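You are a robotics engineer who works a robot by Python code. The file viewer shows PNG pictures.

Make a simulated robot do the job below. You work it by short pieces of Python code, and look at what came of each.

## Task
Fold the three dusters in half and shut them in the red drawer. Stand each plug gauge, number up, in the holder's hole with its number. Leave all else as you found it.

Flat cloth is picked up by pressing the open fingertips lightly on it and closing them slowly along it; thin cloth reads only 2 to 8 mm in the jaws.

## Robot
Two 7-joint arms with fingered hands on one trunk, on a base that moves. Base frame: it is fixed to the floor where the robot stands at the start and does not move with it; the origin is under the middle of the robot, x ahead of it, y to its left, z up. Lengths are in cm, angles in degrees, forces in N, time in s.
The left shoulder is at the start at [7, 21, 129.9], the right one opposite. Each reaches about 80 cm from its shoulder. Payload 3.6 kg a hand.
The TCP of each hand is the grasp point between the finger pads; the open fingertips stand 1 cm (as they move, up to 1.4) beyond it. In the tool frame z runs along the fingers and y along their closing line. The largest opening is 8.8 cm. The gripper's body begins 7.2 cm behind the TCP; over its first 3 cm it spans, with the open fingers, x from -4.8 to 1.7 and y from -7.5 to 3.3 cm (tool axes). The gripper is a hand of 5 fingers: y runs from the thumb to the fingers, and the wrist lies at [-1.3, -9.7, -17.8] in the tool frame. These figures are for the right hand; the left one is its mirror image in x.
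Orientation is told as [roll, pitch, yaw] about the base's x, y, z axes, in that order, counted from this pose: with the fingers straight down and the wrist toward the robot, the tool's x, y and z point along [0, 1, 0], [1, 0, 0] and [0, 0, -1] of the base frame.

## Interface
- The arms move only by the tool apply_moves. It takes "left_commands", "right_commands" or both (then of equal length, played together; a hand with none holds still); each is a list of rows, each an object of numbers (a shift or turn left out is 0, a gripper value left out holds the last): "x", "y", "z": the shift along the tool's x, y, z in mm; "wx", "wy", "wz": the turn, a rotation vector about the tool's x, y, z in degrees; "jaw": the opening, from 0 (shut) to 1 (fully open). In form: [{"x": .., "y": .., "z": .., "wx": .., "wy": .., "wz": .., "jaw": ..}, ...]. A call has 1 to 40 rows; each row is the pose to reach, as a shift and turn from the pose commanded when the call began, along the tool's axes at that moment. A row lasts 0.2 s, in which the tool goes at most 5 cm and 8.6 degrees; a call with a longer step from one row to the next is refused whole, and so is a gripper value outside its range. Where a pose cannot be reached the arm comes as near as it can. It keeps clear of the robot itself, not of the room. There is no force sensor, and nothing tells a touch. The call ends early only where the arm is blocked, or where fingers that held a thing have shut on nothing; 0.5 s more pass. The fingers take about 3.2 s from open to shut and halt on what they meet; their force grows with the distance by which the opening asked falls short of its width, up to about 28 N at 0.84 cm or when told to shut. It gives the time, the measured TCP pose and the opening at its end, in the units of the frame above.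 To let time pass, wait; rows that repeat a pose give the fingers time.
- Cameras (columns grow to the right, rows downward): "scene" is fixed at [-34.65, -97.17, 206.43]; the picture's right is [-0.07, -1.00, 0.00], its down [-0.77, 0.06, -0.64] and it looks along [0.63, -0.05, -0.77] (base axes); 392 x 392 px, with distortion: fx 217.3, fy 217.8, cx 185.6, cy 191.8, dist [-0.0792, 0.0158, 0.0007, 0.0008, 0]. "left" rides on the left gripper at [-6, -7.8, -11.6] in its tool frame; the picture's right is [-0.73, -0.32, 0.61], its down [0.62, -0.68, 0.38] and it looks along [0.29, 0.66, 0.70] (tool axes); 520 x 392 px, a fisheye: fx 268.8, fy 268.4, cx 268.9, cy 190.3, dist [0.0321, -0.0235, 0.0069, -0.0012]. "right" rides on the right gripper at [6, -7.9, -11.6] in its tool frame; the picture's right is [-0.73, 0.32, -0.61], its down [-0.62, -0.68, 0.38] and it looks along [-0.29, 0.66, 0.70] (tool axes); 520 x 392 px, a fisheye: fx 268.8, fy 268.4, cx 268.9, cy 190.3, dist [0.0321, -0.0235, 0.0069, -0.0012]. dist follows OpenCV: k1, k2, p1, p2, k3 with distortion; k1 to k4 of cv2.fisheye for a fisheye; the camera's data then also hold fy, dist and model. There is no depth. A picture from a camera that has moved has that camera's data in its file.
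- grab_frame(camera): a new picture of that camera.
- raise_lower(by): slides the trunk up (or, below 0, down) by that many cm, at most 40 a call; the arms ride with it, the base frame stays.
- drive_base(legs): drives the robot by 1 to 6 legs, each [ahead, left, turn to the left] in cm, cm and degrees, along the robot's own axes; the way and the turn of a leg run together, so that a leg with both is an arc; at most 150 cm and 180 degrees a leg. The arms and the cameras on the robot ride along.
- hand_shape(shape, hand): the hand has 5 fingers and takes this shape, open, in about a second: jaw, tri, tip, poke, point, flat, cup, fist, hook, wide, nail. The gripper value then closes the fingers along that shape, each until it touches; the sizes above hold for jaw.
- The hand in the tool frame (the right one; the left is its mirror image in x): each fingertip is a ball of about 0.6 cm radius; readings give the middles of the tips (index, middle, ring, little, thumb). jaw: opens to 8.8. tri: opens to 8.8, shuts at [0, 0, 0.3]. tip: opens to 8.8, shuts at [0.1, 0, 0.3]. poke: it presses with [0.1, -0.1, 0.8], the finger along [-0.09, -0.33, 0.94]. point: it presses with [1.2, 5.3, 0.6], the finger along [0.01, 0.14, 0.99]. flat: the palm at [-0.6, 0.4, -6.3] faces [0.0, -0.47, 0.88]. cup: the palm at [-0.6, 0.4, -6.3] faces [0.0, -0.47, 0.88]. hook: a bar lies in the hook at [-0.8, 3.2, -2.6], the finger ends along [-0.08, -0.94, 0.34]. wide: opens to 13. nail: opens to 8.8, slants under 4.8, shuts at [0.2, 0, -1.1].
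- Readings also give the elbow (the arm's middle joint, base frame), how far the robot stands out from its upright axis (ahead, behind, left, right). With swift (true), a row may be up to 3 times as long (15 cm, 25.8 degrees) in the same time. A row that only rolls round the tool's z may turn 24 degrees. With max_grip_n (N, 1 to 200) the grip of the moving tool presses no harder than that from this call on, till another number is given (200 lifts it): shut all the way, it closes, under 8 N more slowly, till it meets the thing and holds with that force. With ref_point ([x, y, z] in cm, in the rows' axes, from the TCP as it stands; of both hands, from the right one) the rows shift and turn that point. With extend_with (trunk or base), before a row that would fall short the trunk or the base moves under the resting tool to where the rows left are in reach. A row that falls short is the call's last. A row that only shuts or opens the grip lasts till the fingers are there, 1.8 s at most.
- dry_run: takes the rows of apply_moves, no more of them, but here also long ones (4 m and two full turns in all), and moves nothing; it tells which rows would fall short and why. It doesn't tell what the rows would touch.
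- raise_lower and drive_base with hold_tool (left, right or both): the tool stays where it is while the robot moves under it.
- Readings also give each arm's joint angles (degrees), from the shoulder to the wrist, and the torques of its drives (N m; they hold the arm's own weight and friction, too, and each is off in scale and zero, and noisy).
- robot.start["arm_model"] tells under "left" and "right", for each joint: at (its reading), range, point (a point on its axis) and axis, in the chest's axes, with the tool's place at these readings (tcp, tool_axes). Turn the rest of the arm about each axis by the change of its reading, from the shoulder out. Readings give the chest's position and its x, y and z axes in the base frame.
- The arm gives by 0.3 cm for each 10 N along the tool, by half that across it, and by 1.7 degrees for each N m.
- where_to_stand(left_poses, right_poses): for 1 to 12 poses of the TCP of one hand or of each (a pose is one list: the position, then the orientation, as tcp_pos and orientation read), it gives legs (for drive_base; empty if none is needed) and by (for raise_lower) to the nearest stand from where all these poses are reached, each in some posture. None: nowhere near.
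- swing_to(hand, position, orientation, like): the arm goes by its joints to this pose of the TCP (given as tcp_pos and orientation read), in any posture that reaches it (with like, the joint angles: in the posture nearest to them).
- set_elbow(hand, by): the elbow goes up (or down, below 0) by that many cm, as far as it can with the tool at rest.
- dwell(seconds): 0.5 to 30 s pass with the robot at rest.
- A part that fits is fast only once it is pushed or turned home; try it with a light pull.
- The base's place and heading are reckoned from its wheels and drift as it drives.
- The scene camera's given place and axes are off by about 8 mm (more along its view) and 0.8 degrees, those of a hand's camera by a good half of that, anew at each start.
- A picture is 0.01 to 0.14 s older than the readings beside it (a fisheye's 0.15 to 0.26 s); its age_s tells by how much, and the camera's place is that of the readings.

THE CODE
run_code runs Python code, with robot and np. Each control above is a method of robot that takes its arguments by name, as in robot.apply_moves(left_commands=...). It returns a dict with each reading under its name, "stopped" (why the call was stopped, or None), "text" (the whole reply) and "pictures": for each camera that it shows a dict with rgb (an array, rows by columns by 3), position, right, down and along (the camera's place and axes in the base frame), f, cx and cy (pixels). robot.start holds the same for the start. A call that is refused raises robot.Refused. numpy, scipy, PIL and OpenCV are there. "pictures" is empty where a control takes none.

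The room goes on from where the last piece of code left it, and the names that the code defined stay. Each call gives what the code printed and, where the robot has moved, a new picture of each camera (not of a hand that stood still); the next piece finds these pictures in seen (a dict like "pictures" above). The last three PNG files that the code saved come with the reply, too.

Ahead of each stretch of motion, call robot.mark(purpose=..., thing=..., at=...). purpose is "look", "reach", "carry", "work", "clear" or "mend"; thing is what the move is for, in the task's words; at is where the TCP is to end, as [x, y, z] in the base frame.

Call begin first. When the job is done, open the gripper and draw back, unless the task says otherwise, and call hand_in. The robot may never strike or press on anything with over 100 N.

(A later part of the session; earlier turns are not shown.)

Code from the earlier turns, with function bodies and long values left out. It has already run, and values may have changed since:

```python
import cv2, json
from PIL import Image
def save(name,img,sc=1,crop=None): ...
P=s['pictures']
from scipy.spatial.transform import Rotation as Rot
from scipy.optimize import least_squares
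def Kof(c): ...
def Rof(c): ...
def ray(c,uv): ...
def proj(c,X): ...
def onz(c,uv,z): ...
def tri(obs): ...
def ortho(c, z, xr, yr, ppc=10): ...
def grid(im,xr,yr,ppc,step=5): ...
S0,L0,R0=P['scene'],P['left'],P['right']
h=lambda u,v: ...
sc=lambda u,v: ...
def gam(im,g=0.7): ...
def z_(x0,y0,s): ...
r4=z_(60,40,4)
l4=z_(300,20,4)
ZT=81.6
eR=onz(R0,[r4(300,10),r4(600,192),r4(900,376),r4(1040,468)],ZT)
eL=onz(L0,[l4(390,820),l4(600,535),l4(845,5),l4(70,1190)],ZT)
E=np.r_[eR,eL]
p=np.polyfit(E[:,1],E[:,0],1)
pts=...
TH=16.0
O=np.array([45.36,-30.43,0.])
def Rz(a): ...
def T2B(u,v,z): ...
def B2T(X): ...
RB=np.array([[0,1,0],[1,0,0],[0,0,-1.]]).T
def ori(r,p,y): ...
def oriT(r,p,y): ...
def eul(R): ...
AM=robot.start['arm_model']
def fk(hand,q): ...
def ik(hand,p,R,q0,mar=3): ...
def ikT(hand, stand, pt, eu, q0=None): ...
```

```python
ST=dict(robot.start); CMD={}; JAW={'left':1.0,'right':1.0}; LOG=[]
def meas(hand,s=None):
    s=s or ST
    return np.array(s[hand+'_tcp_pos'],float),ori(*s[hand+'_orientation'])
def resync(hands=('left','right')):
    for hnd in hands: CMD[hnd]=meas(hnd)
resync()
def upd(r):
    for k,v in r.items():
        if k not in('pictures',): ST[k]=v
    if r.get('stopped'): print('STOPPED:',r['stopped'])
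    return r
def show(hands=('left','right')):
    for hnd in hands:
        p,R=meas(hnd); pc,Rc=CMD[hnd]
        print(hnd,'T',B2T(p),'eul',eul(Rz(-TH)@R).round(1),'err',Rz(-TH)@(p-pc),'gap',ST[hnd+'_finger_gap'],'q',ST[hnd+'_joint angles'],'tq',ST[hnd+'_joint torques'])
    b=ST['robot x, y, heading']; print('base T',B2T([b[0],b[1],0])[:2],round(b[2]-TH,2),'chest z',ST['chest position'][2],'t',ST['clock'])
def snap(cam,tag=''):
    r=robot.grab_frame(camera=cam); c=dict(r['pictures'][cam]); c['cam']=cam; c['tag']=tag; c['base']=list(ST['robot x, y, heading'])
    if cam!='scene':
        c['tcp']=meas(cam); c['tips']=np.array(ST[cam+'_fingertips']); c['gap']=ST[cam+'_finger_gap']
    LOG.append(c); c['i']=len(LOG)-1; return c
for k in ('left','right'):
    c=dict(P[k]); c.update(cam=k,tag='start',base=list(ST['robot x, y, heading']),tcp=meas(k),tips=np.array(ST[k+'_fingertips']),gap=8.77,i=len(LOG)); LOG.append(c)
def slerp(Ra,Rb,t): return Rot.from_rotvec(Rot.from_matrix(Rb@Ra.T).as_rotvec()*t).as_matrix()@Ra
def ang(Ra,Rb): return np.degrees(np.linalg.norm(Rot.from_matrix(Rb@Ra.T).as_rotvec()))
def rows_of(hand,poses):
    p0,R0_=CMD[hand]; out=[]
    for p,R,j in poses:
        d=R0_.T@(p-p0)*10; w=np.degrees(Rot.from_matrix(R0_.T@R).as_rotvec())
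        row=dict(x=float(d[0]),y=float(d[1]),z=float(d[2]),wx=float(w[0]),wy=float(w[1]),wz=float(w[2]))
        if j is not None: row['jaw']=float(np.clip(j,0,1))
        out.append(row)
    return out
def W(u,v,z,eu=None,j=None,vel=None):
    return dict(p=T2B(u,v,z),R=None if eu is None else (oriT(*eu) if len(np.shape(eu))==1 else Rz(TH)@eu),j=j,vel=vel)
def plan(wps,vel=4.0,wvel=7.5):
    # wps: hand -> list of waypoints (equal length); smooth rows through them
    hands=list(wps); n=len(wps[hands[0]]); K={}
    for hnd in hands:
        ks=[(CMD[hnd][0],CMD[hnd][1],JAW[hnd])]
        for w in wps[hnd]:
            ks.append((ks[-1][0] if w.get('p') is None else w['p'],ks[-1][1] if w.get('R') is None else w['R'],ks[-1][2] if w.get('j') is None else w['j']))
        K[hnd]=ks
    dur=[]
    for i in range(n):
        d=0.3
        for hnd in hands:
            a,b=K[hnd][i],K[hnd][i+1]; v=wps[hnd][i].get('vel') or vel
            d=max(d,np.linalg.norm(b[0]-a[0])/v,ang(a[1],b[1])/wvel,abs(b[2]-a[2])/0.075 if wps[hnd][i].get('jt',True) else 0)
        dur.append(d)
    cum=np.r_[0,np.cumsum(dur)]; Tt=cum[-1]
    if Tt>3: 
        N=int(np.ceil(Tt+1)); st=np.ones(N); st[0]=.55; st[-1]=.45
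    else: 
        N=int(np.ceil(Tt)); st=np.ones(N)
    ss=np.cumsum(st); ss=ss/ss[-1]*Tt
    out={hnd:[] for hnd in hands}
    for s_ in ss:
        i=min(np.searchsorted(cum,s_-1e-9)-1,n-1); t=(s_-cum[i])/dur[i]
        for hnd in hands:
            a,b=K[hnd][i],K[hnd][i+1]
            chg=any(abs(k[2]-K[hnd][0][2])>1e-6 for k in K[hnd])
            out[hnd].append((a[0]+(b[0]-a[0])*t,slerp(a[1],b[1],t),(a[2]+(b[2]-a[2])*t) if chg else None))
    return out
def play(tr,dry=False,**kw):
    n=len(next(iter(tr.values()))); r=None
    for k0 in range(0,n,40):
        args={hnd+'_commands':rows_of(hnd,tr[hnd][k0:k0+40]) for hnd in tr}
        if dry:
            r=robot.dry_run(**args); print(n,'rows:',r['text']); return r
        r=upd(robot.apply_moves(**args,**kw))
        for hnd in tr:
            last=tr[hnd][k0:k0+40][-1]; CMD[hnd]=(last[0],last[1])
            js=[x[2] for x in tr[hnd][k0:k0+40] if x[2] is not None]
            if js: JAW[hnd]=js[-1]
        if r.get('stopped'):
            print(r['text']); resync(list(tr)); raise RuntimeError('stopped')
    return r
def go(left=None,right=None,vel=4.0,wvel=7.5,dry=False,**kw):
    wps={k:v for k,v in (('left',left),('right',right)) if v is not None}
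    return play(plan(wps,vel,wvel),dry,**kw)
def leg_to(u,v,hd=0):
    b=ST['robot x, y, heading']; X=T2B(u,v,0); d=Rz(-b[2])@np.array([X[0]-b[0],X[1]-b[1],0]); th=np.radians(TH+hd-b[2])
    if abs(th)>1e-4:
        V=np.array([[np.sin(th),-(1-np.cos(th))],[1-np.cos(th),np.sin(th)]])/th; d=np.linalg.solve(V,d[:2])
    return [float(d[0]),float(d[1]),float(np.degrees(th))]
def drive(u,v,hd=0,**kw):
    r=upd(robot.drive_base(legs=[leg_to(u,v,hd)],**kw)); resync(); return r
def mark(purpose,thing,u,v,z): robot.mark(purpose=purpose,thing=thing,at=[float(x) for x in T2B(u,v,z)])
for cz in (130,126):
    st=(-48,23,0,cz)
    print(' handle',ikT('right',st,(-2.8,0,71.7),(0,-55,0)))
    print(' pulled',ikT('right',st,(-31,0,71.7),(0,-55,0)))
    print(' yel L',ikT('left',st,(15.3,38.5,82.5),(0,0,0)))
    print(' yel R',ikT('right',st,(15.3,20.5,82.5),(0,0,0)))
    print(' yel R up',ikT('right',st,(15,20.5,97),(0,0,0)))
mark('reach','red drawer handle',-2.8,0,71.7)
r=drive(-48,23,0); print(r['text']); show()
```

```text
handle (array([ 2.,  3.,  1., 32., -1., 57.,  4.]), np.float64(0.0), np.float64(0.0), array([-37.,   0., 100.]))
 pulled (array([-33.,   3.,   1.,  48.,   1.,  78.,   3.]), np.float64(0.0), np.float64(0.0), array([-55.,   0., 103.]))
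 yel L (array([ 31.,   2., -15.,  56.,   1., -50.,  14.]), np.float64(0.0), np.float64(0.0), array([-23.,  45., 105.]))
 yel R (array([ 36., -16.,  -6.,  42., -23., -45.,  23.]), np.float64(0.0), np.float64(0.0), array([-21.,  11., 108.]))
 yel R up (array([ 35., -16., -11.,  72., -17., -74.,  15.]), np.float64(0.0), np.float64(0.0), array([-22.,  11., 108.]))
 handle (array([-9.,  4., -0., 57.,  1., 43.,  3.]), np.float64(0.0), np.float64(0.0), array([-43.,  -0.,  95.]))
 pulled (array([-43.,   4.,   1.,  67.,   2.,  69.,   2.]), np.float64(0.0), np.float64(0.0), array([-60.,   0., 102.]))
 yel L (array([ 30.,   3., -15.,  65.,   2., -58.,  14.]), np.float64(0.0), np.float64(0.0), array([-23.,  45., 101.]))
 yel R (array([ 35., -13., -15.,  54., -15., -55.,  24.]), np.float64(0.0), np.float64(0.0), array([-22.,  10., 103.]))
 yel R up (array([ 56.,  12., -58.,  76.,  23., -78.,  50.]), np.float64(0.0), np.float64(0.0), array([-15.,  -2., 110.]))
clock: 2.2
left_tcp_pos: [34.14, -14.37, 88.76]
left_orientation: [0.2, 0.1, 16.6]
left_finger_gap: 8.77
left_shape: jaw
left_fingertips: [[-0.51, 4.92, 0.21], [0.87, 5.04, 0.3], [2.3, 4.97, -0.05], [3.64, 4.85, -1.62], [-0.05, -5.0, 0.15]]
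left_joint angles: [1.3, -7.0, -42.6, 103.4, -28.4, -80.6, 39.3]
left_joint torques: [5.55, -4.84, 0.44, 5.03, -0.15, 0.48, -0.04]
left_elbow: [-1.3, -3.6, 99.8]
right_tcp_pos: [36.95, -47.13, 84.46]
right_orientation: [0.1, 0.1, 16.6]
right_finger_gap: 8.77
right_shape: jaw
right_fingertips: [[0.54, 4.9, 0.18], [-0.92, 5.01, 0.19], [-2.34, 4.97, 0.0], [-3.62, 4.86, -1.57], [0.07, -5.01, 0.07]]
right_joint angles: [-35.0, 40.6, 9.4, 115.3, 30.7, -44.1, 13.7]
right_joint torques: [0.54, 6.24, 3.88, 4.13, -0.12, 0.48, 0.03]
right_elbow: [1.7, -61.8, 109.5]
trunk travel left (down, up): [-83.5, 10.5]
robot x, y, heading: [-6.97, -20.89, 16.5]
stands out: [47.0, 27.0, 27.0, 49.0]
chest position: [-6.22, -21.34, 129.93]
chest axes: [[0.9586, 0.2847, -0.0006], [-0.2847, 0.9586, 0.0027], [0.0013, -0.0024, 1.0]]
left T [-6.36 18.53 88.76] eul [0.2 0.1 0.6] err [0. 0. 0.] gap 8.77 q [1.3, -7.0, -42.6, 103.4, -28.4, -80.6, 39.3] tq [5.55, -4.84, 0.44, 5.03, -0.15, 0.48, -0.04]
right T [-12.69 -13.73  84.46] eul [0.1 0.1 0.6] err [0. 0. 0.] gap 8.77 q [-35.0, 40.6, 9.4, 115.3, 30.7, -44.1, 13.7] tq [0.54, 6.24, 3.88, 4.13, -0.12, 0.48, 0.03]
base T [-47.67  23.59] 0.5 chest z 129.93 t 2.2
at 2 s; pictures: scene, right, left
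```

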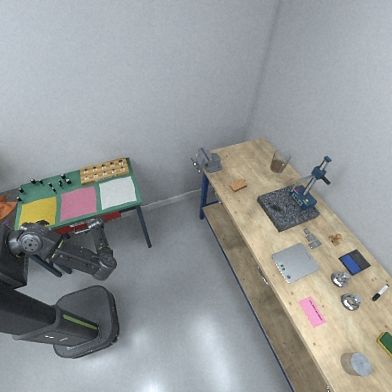

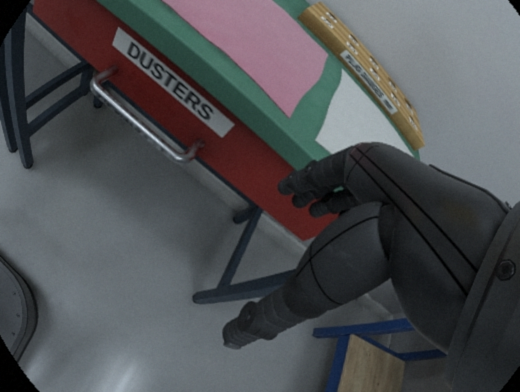

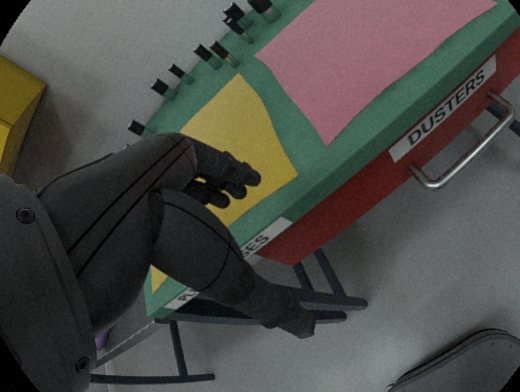

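```python
L1=snap('left','stand1'); R1=snap('right','stand1')
save('a.png',gam(L1['rgb']),4,(240,0,520,280))
save('b.png',gam(R1['rgb']),4,(60,0,340,260))
def orthoT(c,z,ur,vr,ppc=10,g=0.8):
    us=ur[1]-np.arange(int((ur[1]-ur[0])*ppc))/ppc; vs=vr[1]-np.arange(int((vr[1]-vr[0])*ppc))/ppc
    V,U=np.meshgrid(vs,us)
    X=np.stack([U.ravel(),V.ravel(),np.full(U.size,z)],1)@Rz(TH).T+O
    uv=proj(c,X).astype(np.float32)
    return gam(cv2.remap(c['rgb'],uv[:,0].reshape(U.shape),uv[:,1].reshape(U.shape),cv2.INTER_CUBIC),g)
def topview(name,c,z,ur,vr,ppc=10,step=5,g=0.8):
    im=grid(orthoT(c,z,ur,vr,ppc,g),ur,vr,ppc,step)
    if name: Image.fromarray(im).save(name)
    return im
```

```text
at 2 s; pictures: a.png, b.png
```

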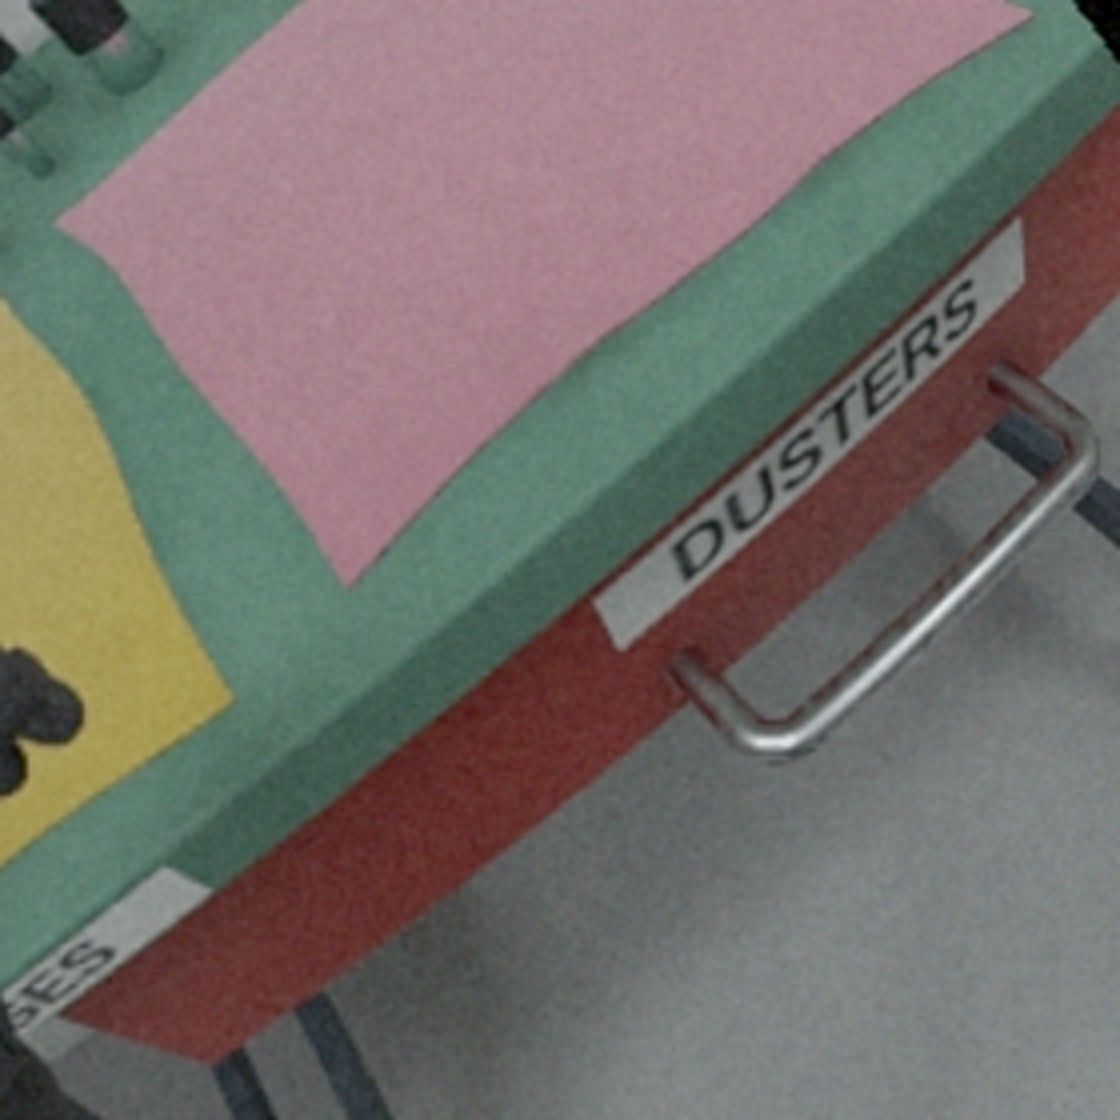

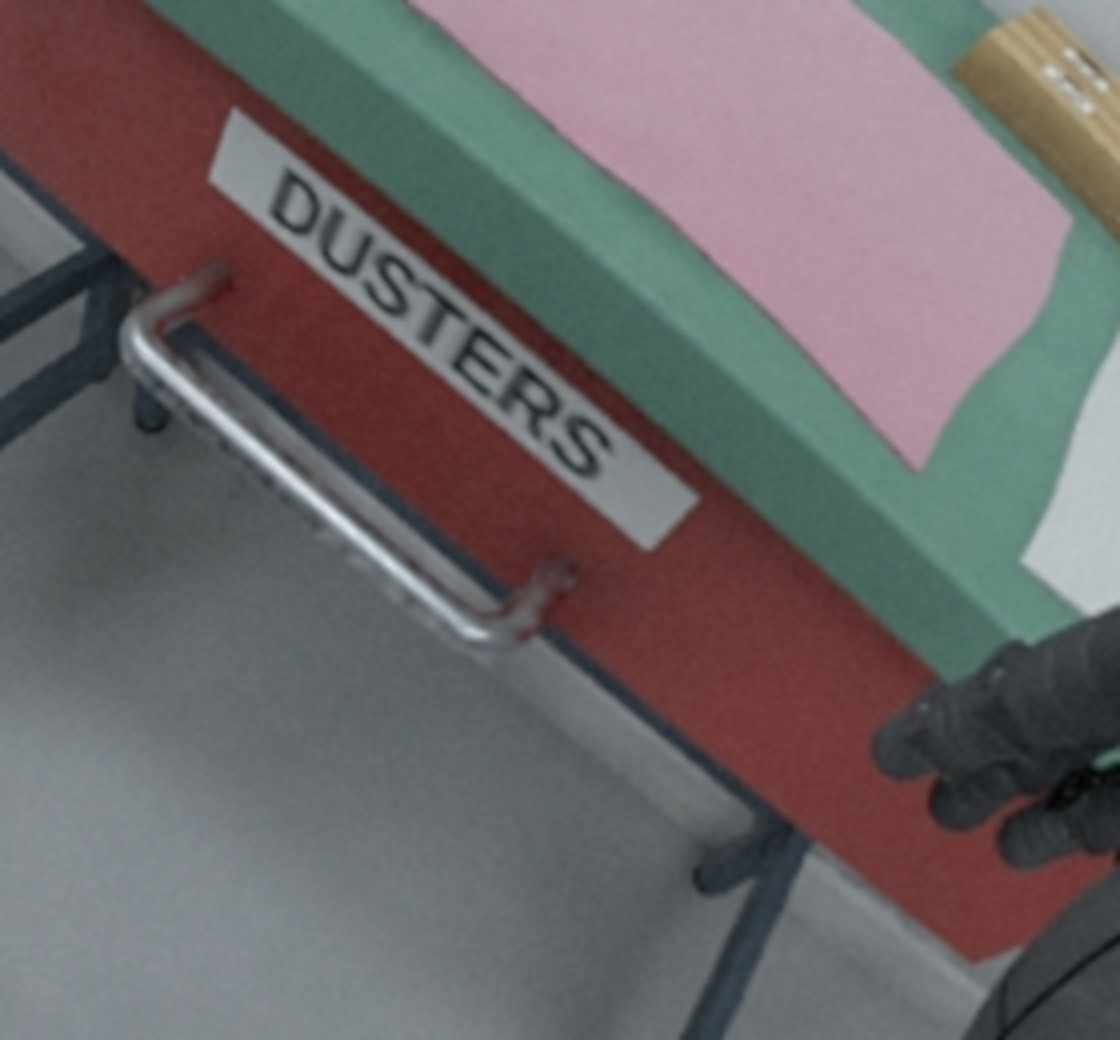

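```python
l=z_(240,0,4); r_=z_(60,0,4)
def triT(obs):
    X,e=tri(obs); return B2T(X),e
for nm,a,b in [('label TL',(593,599),(233,107)),('label BL',(620,652),(208,178)),('label TR',(1020,217),(700,497)),('label BR',(1025,280),(651,551)),('foot L',(683,666),(222,275)),('foot R',(1000,375),(562,573)),('bendL',(772,738),(143,338)),('bendR',(1083,450),(487,632)),('pinkNR',(1034,15),(921,472))]:
    print(nm,triT([(L1,l(*a)),(R1,r_(*b))]))
print('pinkNL',B2T(onz(L1,[l(349,589)],81.6)),'yNR',B2T(onz(L1,[l(234,699)],81.6)))
print('edge',B2T(onz(L1,[l(170,860),l(600,485),l(1090,40)],81.6)),B2T(onz(R1,[r_(270,5),r_(640,290),r_(1030,640)],81.6)))
def onu(c,uv,u):
    r=ray(c,uv)@Rz(TH); p=B2T(c['position']); return p+r*((u-p[0])/r[:,0])[:,None]
print('drawer corners',onu(L1,[l(207,1063)],0.7),onu(R1,[r_(975,964)],0.7))
go(right=[W(-10,-2,77.5,(0,-50,0),0.5),W(-2.5,0,71.5,(0,-55,0),0.45),W(-30,0,71.5,(0,-55,0))],dry=True)
```

```text
label TL (array([ 1.1 ,  8.83, 77.32]), array([ 0.5,  1.5,  1.6, -0.7]))
label BL (array([ 1.02,  8.86, 74.65]), array([ 0.4,  1.2,  1.3, -0.5]))
label TR (array([ 1.17, -8.62, 77.36]), array([ 0.1,  0.3,  0.3, -0.2]))
label BR (array([ 1.12, -8.66, 74.79]), array([ 0.2,  0.8,  0.7, -0.4]))
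foot L (array([ 1.07,  7.32, 71.75]), array([ 0.2,  0.7,  0.7, -0.3]))
foot R (array([ 1.08, -7.15, 71.73]), array([ 0.3,  1.1,  1. , -0.5]))
bendL (array([-2.53,  6.84, 71.7 ]), array([ 0.5,  1.4,  1.5, -0.6]))
bendR (array([-2.67, -6.65, 71.98]), array([ 0.1,  0.4,  0.4, -0.2]))
pinkNR (array([  2.4 , -12.19,  81.85]), array([ 0. ,  0.3,  0.2, -0.1]))
pinkNL [[ 2.98 13.33 81.6 ]] yNR [[ 2.66 17.08 81.6 ]]
edge [[  0.12  20.33  81.6 ]
 [  0.56   7.52  81.6 ]
 [  0.75 -12.53  81.6 ]] [[ -0.32   7.93  81.6 ]
 [  0.29  -4.2   81.6 ]
 [  0.72 -16.94  81.6 ]]
drawer corners [[ 0.7  26.76 70.78]] [[  0.7  -26.25  70.41]]
18 rows: every row is in reach
right fingertips at the last pose, as now bent (base frame): [[19.1, -37.3, 75.5], [19.7, -38.6, 75.5], [19.8, -40.0, 75.7], [18.8, -41.6, 76.4], [13.8, -39.4, 67.4]]
at 2 s; pictures: scene
```

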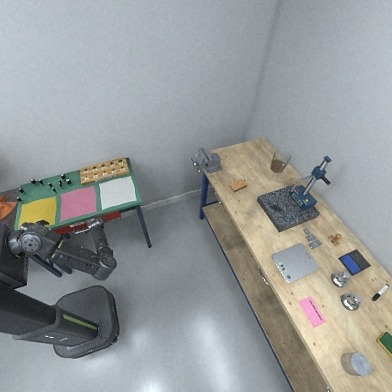

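```python
mark('reach','red drawer handle',-2.4,0.5,71.5)
go(right=[W(-10.5,-2.5,77.0,(0,-48,0),0.55),W(-5.7,0.5,73.8,(0,-55,0),0.45)])
show(); print(ST['right_fingertips'])
R2=snap('right','pre handle'); L2=snap('left','pre handle')
def draw(c,ptsT,sc_=2,crop=None,col=(255,0,0),name=None,g=0.7,lines=False):
    im=gam(c['rgb'],g); x0,y0=0,0
    if crop is not None: x0,y0,x1,y1=crop; im=im[y0:y1,x0:x1]
    im=cv2.resize(im,None,fx=sc_,fy=sc_,interpolation=cv2.INTER_CUBIC)
    if len(ptsT):
        uv=proj(c,[T2B(*p) for p in ptsT]); uv=(uv-[x0,y0]+.5)*sc_-.5
        for q in uv: cv2.circle(im,(int(round(q[0])),int(round(q[1]))),2,col,-1)
    if name: Image.fromarray(im).save(name)
    return im
bar=[(-2.85,v,71.75) for v in np.linspace(-6,6,7)]+[(1.1,7.3,71.75),(1.1,-7.15,71.75)]
draw(R2,bar,2,name='a.png');
```

```text
left T [-6.35 18.67 88.75] eul [0.1 0.1 0.6] err [ 0.01  0.14 -0.01] gap 8.77 q [1.3, -7.1, -42.7, 103.4, -28.5, -80.6, 39.3] tq [6.53, -5.48, 0.37, 4.66, -0.15, 0.5, -0.05]
right T [-5.71  0.66 73.88] eul [ -0.2 -55.2   0.2] err [-0.01  0.16  0.08] gap 3.9 q [-12.3, 5.1, -3.1, 55.3, 6.2, 49.4, -0.1] tq [2.31, 1.05, 0.4, 3.18, -0.01, 0.75, 0.05]
base T [-47.67  23.59] 0.5 chest z 129.94 t 4.7
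[[0.44, 2.47, 0.42], [-0.87, 2.54, 0.33], [-2.36, 2.56, -0.05], [-3.65, 2.89, -0.98], [-0.04, -2.61, 0.28]]
at 5 s; pictures: scene, right, a.png
```

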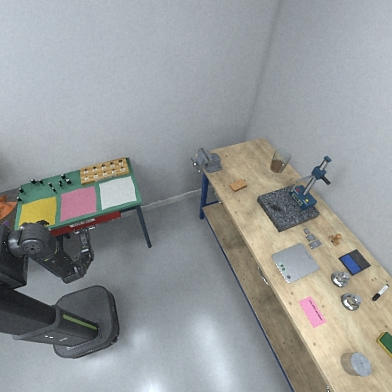

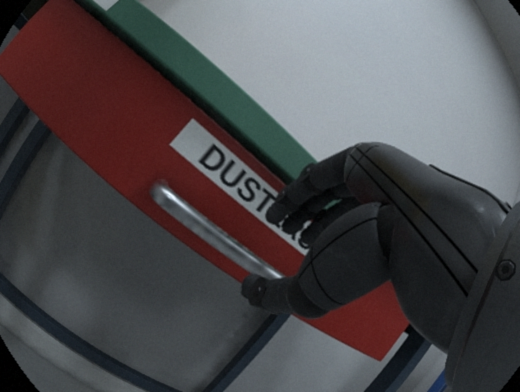

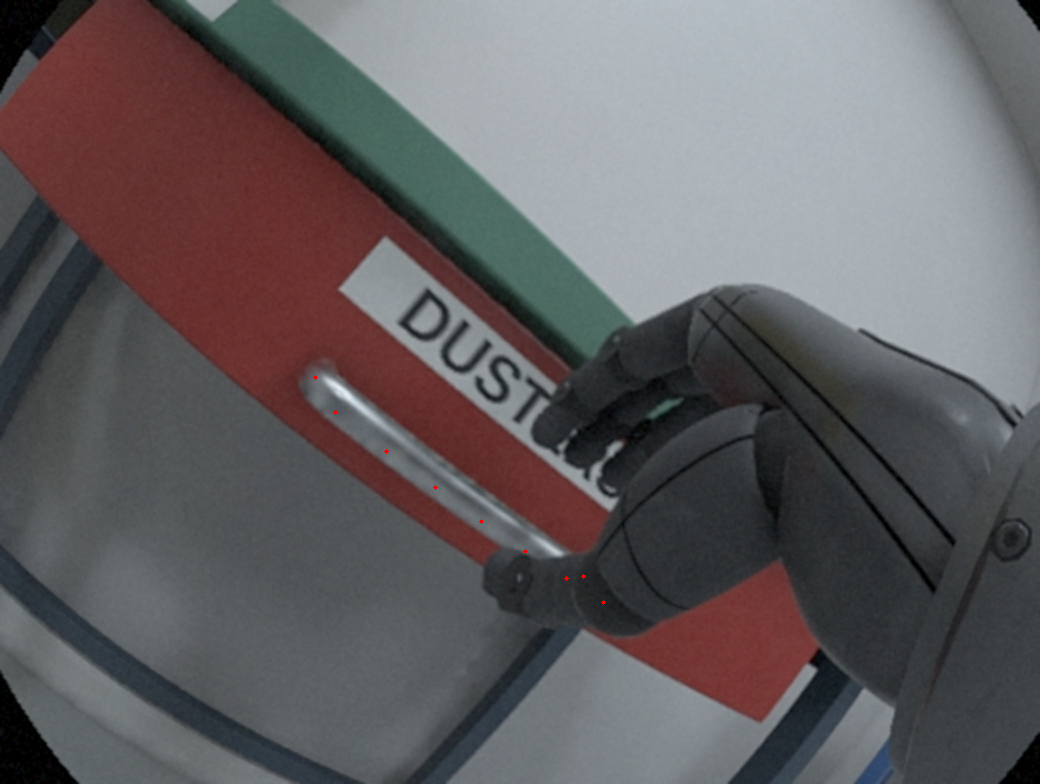

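```python
go(right=[W(-2.15,0.5,71.55,vel=2.0)])
def grip(hands,j,n=1,**kw):
    if isinstance(hands,str): hands=[hands]
    return play({hnd:[(CMD[hnd][0],CMD[hnd][1],j)]*n for hnd in hands},**kw)
grip('right',0.0)
show(['right']); print(ST['right_fingertips'])
```

```text
right T [-2.07  0.66 71.53] eul [ -0.3 -54.8   0.4] err [ 0.08  0.16 -0.02] gap 0.0 q [0.4, 4.4, -4.1, 35.0, 5.5, 56.7, 1.1] tq [3.05, 1.33, 0.44, 2.55, 0.17, 1.31, 0.07]
base T [-47.67  23.59] 0.6 chest z 129.93 t 8.4
[[0.38, 0.58, 0.28], [-0.93, 0.14, 0.12], [-2.32, 0.34, -0.02], [-3.57, 1.24, -0.98], [-0.07, -0.27, 0.12]]
at 8 s; pictures: scene, right
```

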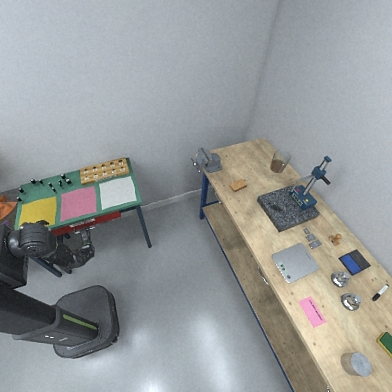

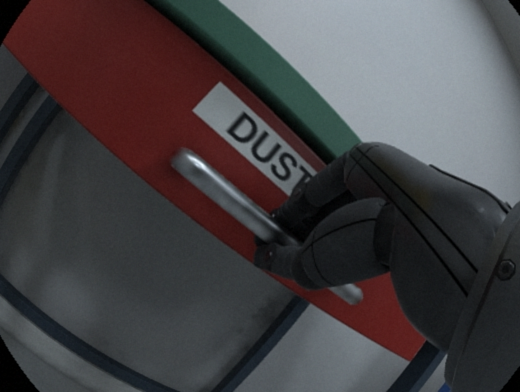

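```python
mark('work','red drawer',-23,0.3,71.55)
go(right=[W(-4,0.5,71.55,vel=1.2),W(-23,0.3,71.55,vel=2.6)])
show(['right']); print(ST['right_fingertips'])
L3=snap('left','drawer 21'); R3=snap('right','drawer 21')
save('a.png',gam(L3['rgb']),2); save('b.png',gam(snap('scene')['rgb']),6,(0,150,170,300))
```

```text
right T [-22.87   0.22  71.5 ] eul [ -0.4 -54.8   0.6] err [ 0.13 -0.08 -0.05] gap 0.0 q [-28.7, 5.2, -3.0, 52.3, 5.9, 68.4, 0.4] tq [-5.42, -1.14, -1.94, 1.91, -0.73, 1.49, 0.33]
base T [-47.67  23.59] 0.5 chest z 129.93 t 10.9
[[0.56, 0.32, 0.24], [-0.65, -0.06, 0.06], [-2.34, 0.31, 0.04], [-3.47, 1.14, -1.0], [0.11, -0.21, 0.16]]
at 11 s; pictures: scene, right, a.png, b.png
```

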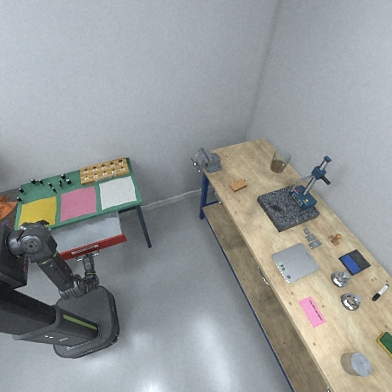

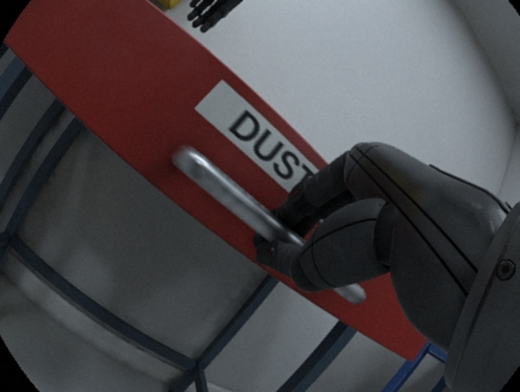

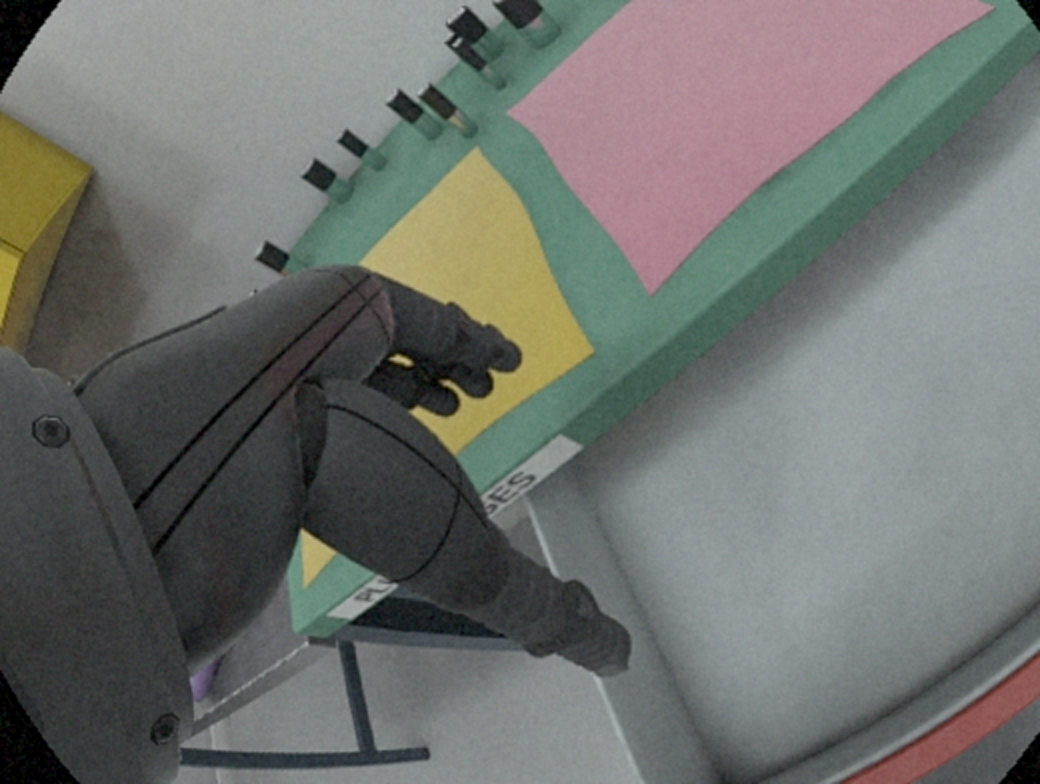

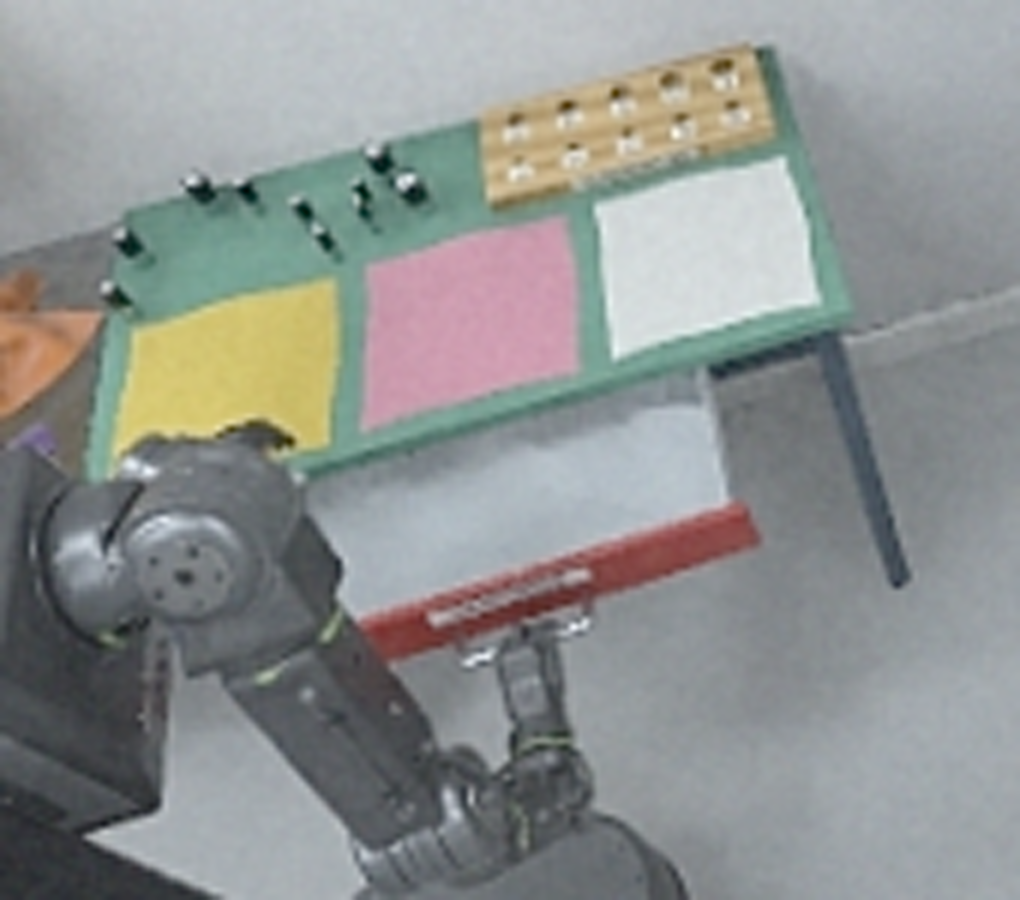

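```python
mark('work','red drawer',-31,0.2,71.5)
try:
    go(right=[W(-31.1,0.2,71.5,(0,-51,0),vel=1.3)],max_grip_n=10)
except RuntimeError as e: print(e)
show(['right']); print(ST['right_fingertips'])
L4=snap('left','drawer 29'); R4=snap('right','drawer 29')
save('a.png',gam(L4['rgb']),2); save('b.png',gam(snap('scene')['rgb']),6,(0,150,170,300))
```

```text
right T [-30.31   0.23  71.45] eul [ -0.1 -50.8   0.3] err [ 0.79  0.03 -0.05] gap 0.0 q [-37.4, 5.2, -2.9, 54.5, 6.0, 71.1, 0.5] tq [-17.62, 0.16, -1.68, -4.44, -0.59, 0.66, 0.11]
base T [-47.65  23.6 ] 0.6 chest z 129.93 t 13.1
[[0.55, 0.72, 0.42], [-0.8, 0.25, 0.19], [-2.25, 0.6, 0.19], [-3.47, 1.39, -1.04], [0.11, -0.21, 0.16]]
at 13 s; pictures: scene, right, a.png, b.png
```

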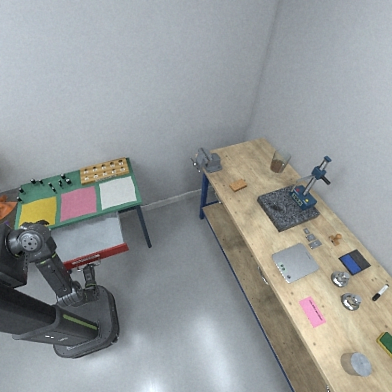

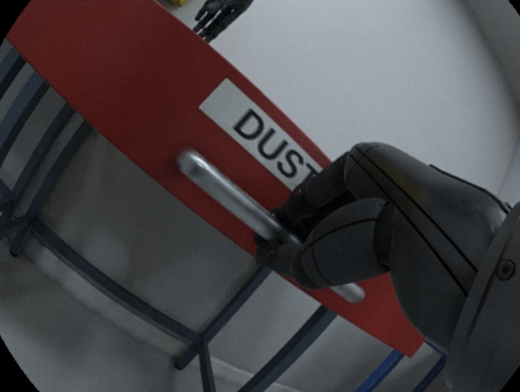

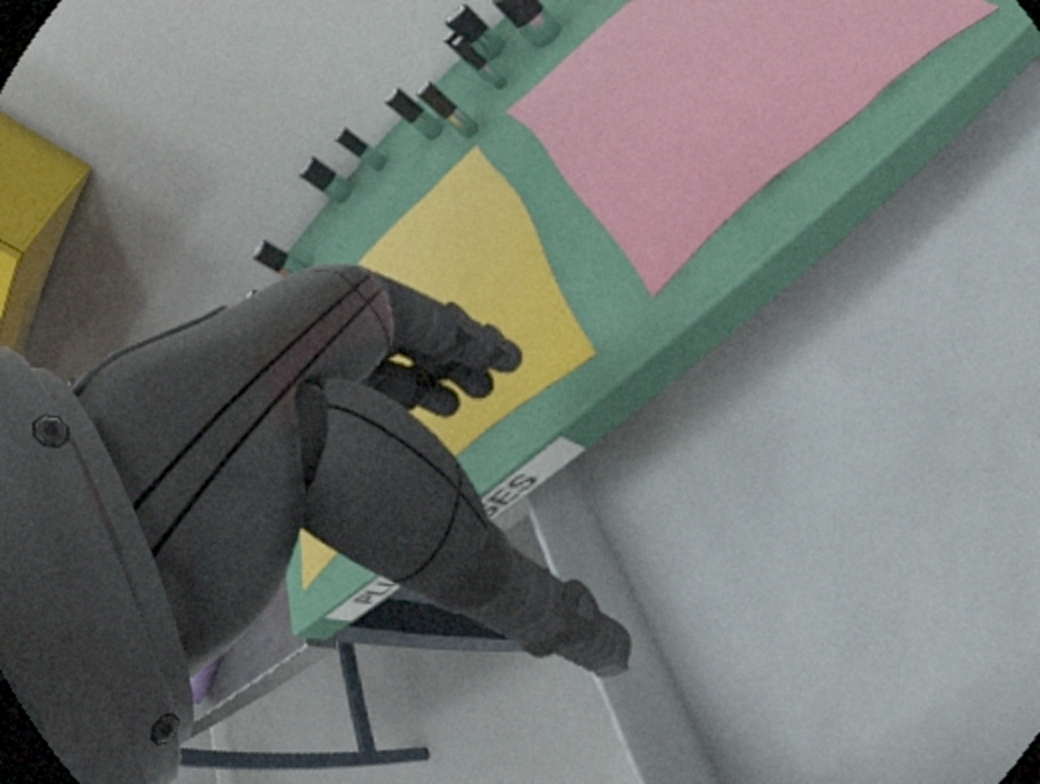

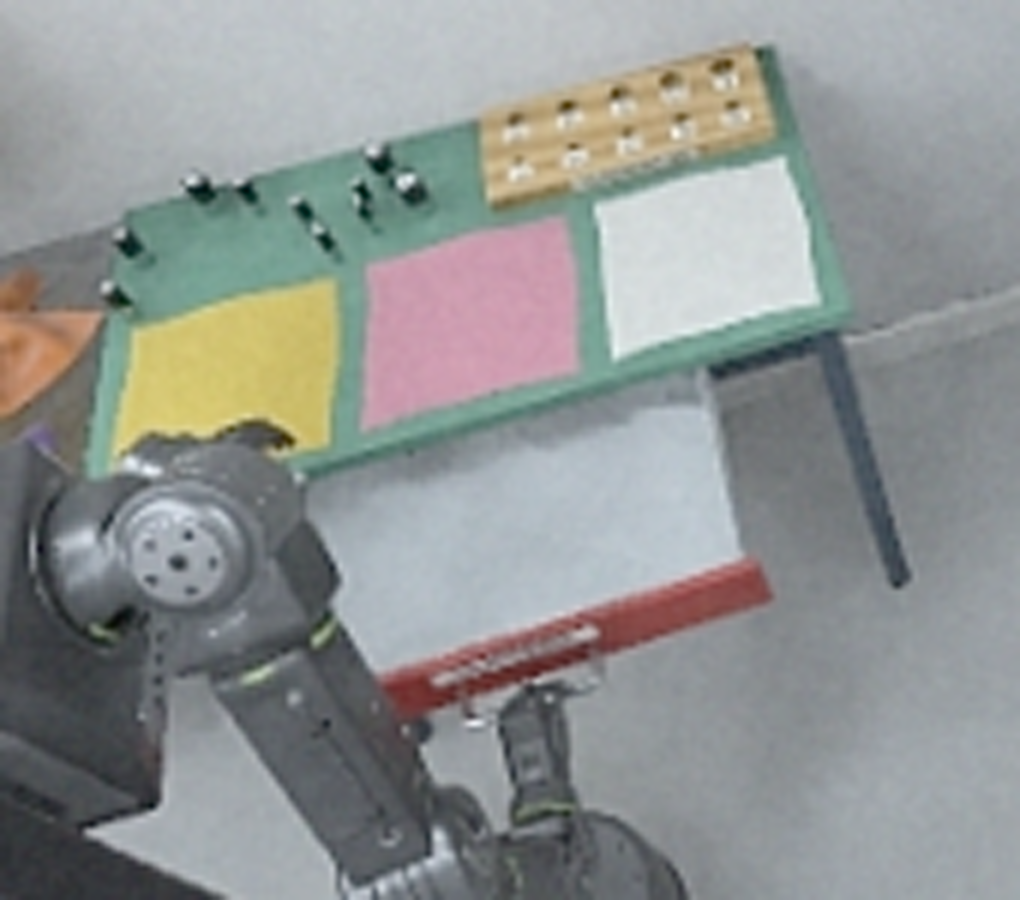

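```python
mark('clear','red drawer handle',-33.3,0.2,74)
play({'right':[(T2B(-30.3,0.2,71.5),CMD['right'][1],None),(T2B(-30.2,0.2,71.5),CMD['right'][1],0.45)]},max_grip_n=200)
show(['right'])
wl=[W(-6,20,89.5,(0,-3,0),0.95),W(-3,25,91,(0,-3,0),0.9),W(3,33,93,(0,-3,0),0.8),W(13,38.5,92,(0,0,0),0.68)]
wr=[W(-33.3,0.2,74.5,(0,-46,0),0.45,vel=2.5),W(-32,1.5,83,(0,-28,0),0.5),W(-16,9,90,(0,-8,0),0.6),W(13,20.5,92,(0,0,0),0.68)]
go(wl,wr,dry=True)
```

```text
right T [-30.27   0.37  71.58] eul [ -0.1 -51.    0.2] err [-0.07  0.17  0.08] gap 3.81 q [-37.5, 5.0, -2.9, 55.1, 6.0, 70.4, 0.3] tq [-5.07, 0.71, 0.23, 1.38, 0.0, 0.77, 0.02]
base T [-47.67  23.59] 0.6 chest z 129.94 t 14.9
18 rows: right hand would fall short: row 16, 17, 18 (row 16: the arm would meet the robot's body; short by 1.1 cm and 0.0 degrees; another posture of the arm reaches the last pose; with extend_with the robot looks for a place from which the rows are in reach)
left fingertips at the last pose, as now bent (base frame): [[52.0, 11.2, 91.9], [51.7, 12.6, 91.8], [51.3, 13.9, 92.1], [50.8, 15.1, 93.7], [42.3, 8.9, 91.9]]
right fingertips at the last pose, as now bent (base frame): [[54.4, -5.8, 91.7], [54.8, -7.1, 91.8], [55.3, -8.4, 92.1], [56.0, -9.6, 93.1], [49.5, -7.7, 91.8]]
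at 15 s; pictures: scene, right
```

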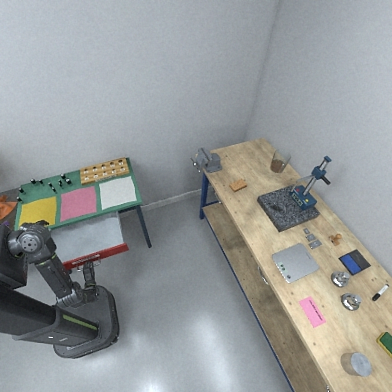

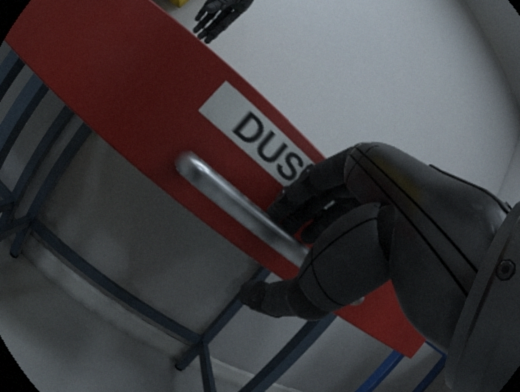

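```python
def dry(l,r):
    tr=plan({k:v for k,v in (('left',l),('right',r)) if v is not None})
    res=robot.dry_run(**{hnd+'_commands':rows_of(hnd,tr[hnd][:40]) for hnd in tr}); print(len(next(iter(tr.values()))),res['text'].split('\n')[0][:330])
def test(vl,vr,yl=0,yr=0,rl=0,rr=0):
    wl=[W(-6,20,89.5,(0,-3,0),0.95),W(-3,25,91,(0,-3,0),0.9),W(3,35,93,(0,-3,0),0.8),W(13,vl,92,(rl,0,yl),0.68),W(15.5,vl,82.4,(rl,0,yl))]
    wr=[W(-33.3,0.2,74.5,(0,-46,0),0.45,vel=2.5),W(-32,1.5,83,(0,-28,0),0.5),W(-16,9,90,(0,-8,0),0.6),W(13,vr,92,(rr,0,yr),0.68),W(15.5,vr,82.4,(rr,0,yr))]
    print(vl,vr,yl,yr,end=': '); dry(wl,wr)
test(50,20.5); test(40,20); test(39.5,20); test(39,20); test(38.5,20.5,-10,10); test(34,16)
```

```text
50 20.5 0 0: 21 right hand would fall short: row 17, 18, 19, 20, 21 (row 17: the arm would meet the robot's body; short by 3.5 cm and 1.0 degrees; another posture of the arm reaches the last pose; with extend_with the robot looks for a place from which the rows are in reach)
40 20 0 0: 21 right hand would fall short: row 17, 18, 19, 20, 21 (row 17: the arm would meet the robot's body; short by 3.8 cm and 1.0 degrees; another posture of the arm reaches the last pose; with extend_with the robot looks for a place from which the rows are in reach)
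39.5 20 0 0: 21 right hand would fall short: row 17, 18, 19, 20, 21 (row 17: the arm would meet the robot's body; short by 3.8 cm and 1.0 degrees; another posture of the arm reaches the last pose; with extend_with the robot looks for a place from which the rows are in reach)
39 20 0 0: 21 right hand would fall short: row 17, 18, 19, 20, 21 (row 17: the arm would meet the robot's body; short by 3.8 cm and 1.0 degrees; another posture of the arm reaches the last pose; with extend_with the robot looks for a place from which the rows are in reach)
38.5 20.5 -10 10: 21 right hand would fall short: row 12, 13, 14, 15, 16, 17, 18, 19, 20, 21 (row 12: joint 5 at its end (1 is at the shoulder); short by 3.1 cm and 1.0 degrees; another posture of the arm reaches the last pose; with extend_with the robot looks for a place from which the rows are in reach)
34 16 0 0: 20 right hand would fall short: row 11, 14, 15, 16, 17, 18, 19, 20 (row 11: joint 5 at its end (1 is at the shoulder); short by 0.4 cm and 0.0 degrees; another posture of the arm reaches the last pose; with extend_with the robot looks for a place from which the rows are in reach)
at 15 s; pictures: scene
```

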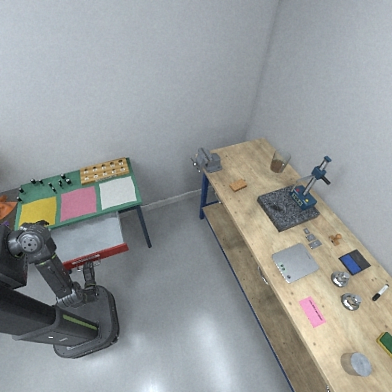

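```python
def poseT(u,v,z,eu): return [float(x) for x in T2B(u,v,z)]+[float(x) for x in eul(oriT(*eu))]
print(robot.where_to_stand(left_poses=[poseT(15.5,38.5,82.4,(0,0,0)),poseT(15.5,38.5,97,(0,0,0))],right_poses=[poseT(15.5,20.5,82.4,(0,0,0)),poseT(15.5,20.5,97,(0,0,0))])['text'])
def test2(vl,vr,v1,v2,yr=0,yl=0):
    wl=[W(-6,20,89.5,(0,-3,0),0.95),W(-3,25,91,(0,-3,0),0.9),W(3,35,93,(0,-3,0),0.8),W(13,vl,92,(0,0,yl),0.68),W(15.5,vl,82.4,(0,0,yl))]
    wr=[W(-33.3,v1/2,74.5,(0,-46,0),0.45,vel=2.5),W(-32,v1,83,(0,-28,0),0.5),W(-16,v2,89,(0,-3,0),0.6),W(13,vr,92,(0,0,yr),0.68),W(15.5,vr,82.4,(0,0,yr))]
    print(vl,vr,v1,v2,yr,end=': '); dry(wl,wr)
for v1,v2 in ((0,0),(1.5,2),(3,4),(-3,-4),(-6,-8)):
    test2(38.5,20.5,v1,v2)
test2(38.5,20.5,1.5,2,10,-10)
test2(34,16,1.5,2)
test2(30,12,1.5,2)
```

```text
legs: [[7.5, 0.0, 0.0]]
by: -10.0
38.5 20.5 0 0 0: 21 right hand would fall short: row 9, 10, 11, 12, 13, 14, 15, 16, 17, 18, 19, 20, 21 (row 9: joint 5 at its end (1 is at the shoulder); short by 1.5 cm and 2.0 degrees; another posture of the arm reaches the last pose; with extend_with the robot looks for a place from which the rows are in reach)
38.5 20.5 1.5 2 0: 21 right hand would fall short: row 9, 10, 11, 12, 13, 14, 15, 16, 17, 18, 19, 20, 21 (row 9: joint 5 at its end (1 is at the shoulder); short by 0.9 cm and 1.0 degrees; another posture of the arm reaches the last pose; with extend_with the robot looks for a place from which the rows are in reach)
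38.5 20.5 3 4 0: 21 right hand would fall short: row 10, 11, 12, 13, 14, 15, 16, 17, 18, 19, 20, 21 (row 10: joint 5 at its end (1 is at the shoulder); short by 3.8 cm and 2.0 degrees; another posture of the arm reaches the last pose; with extend_with the robot looks for a place from which the rows are in reach)
38.5 20.5 -3 -4 0: 22 right hand would fall short: row 10, 11, 12, 13, 14, 15, 16, 17, 18, 19, 20, 21, 22 (row 10: joint 5 at its end (1 is at the shoulder); short by 3.6 cm and 1.0 degrees; another posture of the arm reaches the last pose; with extend_with the robot looks for a place from which the rows are in reach)
38.5 20.5 -6 -8 0: 23 right hand would fall short: row 12, 13, 14, 15, 16, 17, 18, 19, 20, 21, 22, 23 (row 12: joint 5, 7 at its end (1 is at the shoulder); short by 4.0 cm and 1.0 degrees; another posture of the arm reaches the last pose; with extend_with the robot looks for a place from which the rows are in reach)
38.5 20.5 1.5 2 10: 21 right hand would fall short: row 9, 10, 11, 12, 13, 14, 15, 16, 17, 18, 19, 20, 21 (row 9: joint 5 at its end (1 is at the shoulder); short by 0.9 cm and 1.0 degrees; another posture of the arm reaches the last pose; with extend_with the robot looks for a place from which the rows are in reach)
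34 16 1.5 2 0: 20 right hand would fall short: row 9, 10, 11, 12, 13, 14, 15, 16, 17, 18, 19, 20 (row 9: joint 5 at its end (1 is at the shoulder); short by 1.6 cm and 2.0 degrees; another posture of the arm reaches the last pose; with extend_with the robot looks for a place from which the rows are in reach)
30 12 1.5 2 0: 20 right hand would fall short: row 9, 10, 11, 12, 13, 14, 15, 16, 17, 18, 19, 20 (row 9: joint 5 at its end (1 is at the shoulder); short by 0.9 cm and 1.0 degrees; another posture of the arm reaches the last pose; with extend_with the robot looks for a place from which the rows are in reach)
at 15 s; pictures: scene
```

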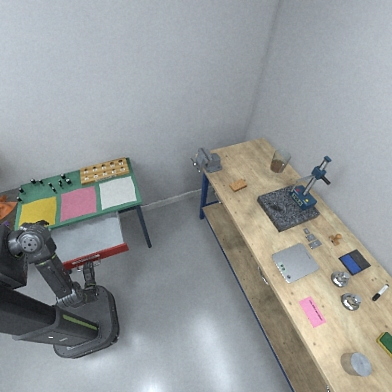

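```python
def chest():
    return np.array(ST['chest position']),np.array(ST['chest axes']).T
def fkT(hand,q):
    c,A=chest(); p,R,pts=fk(hand,q); return B2T(c+A@p),Rz(-TH)@A@R,B2T(pts@A.T+c)
def ikn(hand,pt,eu,q0=None):
    c,A=chest(); q0=np.array(ST[hand+'_joint angles']) if q0 is None else np.array(q0,float)
    q,e,a=ik(hand,A.T@(T2B(*pt)-c),A.T@oriT(*eu),q0); return q,e,a
qa,e,a=ikn('right',(-31,1.5,86),(0,-38,0)); print(qa,e,a)
qb,e,a=ikn('right',(12,20.3,92),(0,0,0),[40,-5,-35,65,0,-60,35]); print(qb,e,a)
for t in np.linspace(0,1,7):
    p,R,pts=fkT('right',qa+(qb-qa)*t); print(p,eul(R),pts[3])
wl=[W(-5,21,90,(0,-3,0),0.95),W(1,31,93,(0,-4,0),0.82),W(12,38.8,92,(0,0,0),0.68)]
wr=[W(-33.3,0.2,74.5,(0,-46,0),0.45,vel=2.5),W(-33,0.8,80,(0,-42,0),0.55),W(-31,1.5,86,(0,-38,0),0.68)]
dry(wl,wr)
```

```text
[-63.    36.46 -25.34 114.55  62.08  51.57 -46.05] 0.002429171746575346 0.012689529108777691
[ 31.72   2.01 -34.57  79.29  -1.63 -74.02  35.51] 0.0003647018730796472 0.00033893473448286086
[-31.    1.5  86. ] [  0.   -38.01  -0.  ] [-61.32 -15.01 116.09]
[-24.06   9.27  82.74] [ 11.84 -37.67   6.75] [-57.98 -12.29 109.69]
[-17.31  15.54  80.21] [ 17.23 -32.82  15.04] [-52.53  -9.4  104.41]
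[-10.15  19.69  78.92] [ 17.81 -24.15  21.23] [-45.45  -6.37 100.94]
[-2.4  21.59 79.86] [ 14.82 -13.48  21.9 ] [-37.41  -3.24  99.8 ]
[ 5.38 21.58 84.05] [ 8.51 -4.07 14.94] [-29.25  -0.04 101.21]
[12.01 20.3  92.  ] [-0.  0.  0.] [-21.84   3.17 105.11]
10 every row is in reach
at 15 s; pictures: scene
```

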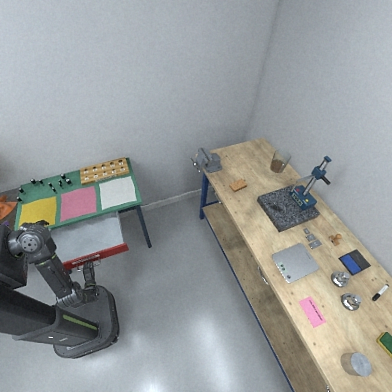

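```python
wl=[W(-5,21,90,(0,-3,0),0.95),W(-2,26,92,(0,-4,0),0.9),W(3,33,93,(0,-4,0),0.82),W(12,38.8,92,(0,0,0),0.68)]
wr=[W(-33.3,0.2,74.5,(0,-46,0),0.45,vel=2.5),W(-33,0.8,79,(0,-44,0),0.52),W(-28.5,2,85,(0,-48,0),0.6),W(-15,5,94,(0,-56,0),0.68)]
dry(wl,wr)
tr=plan({'left':wl,'right':wr})
if 'every row' in robot.dry_run(**{hnd+'_commands':rows_of(hnd,tr[hnd]) for hnd in tr})['text']:
    mark('reach','yellow duster',12,38.8,92)
    play(tr); show()
    qa=np.array(ST['right_joint angles'])
    qb,e,a=ikn('right',(12,20.3,92),(0,0,0),[40,-5,-35,65,0,-60,35]); print(qb,e,a)
    for t in np.linspace(0,1,7):
        p,R,pts=fkT('right',qa+(qb-qa)*t); print(p,eul(R),pts[3])
```

```text
11 every row is in reach
left T [12.01 38.95 92.02] eul [-0.2  0.  -0.2] err [0.01 0.15 0.02] gap 5.98 q [27.0, 14.4, -25.3, 87.6, 9.4, -72.1, 24.3] tq [12.69, -0.06, 2.93, 4.77, -0.14, 0.4, 0.03]
right T [-15.06   5.21  94.02] eul [ -0.1 -55.8   0.3] err [-0.06  0.21  0.02] gap 6.02 q [-49.5, 11.2, -9.9, 121.8, 36.4, 26.2, -34.7] tq [-3.53, 1.24, 0.14, 4.64, -0.24, 0.73, 0.07]
base T [-47.67  23.59] 0.6 chest z 129.87 t 18.6
[ 31.57   2.17 -34.51  79.82  -1.57 -74.27  35.46] 0.0003725857314129112 0.00034134986273497364
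[-15.15   5.33  94.08] [ -0.29 -55.77   0.47] [-60.98  -3.16 108.14]
[-10.    12.28  90.41] [ 10.35 -48.35   4.55] [-55.45  -2.12 103.7 ]
[-5.44 18.06 87.73] [ 15.69 -38.87  10.47] [-49.    -1.06 100.68]
[-1.19 21.96 86.14] [ 16.97 -27.79  15.26] [-42.02  -0.    99.27]
[ 3.12 23.57 85.96] [ 14.71 -16.1   16.31] [-34.89   1.06  99.55]
[ 7.61 22.88 87.72] [ 8.89 -5.81 11.55] [-28.02   2.12 101.49]
[12.  20.3 92. ] [-0.  0.  0.] [-21.81   3.17 104.99]
at 19 s; pictures: scene, right, left
```

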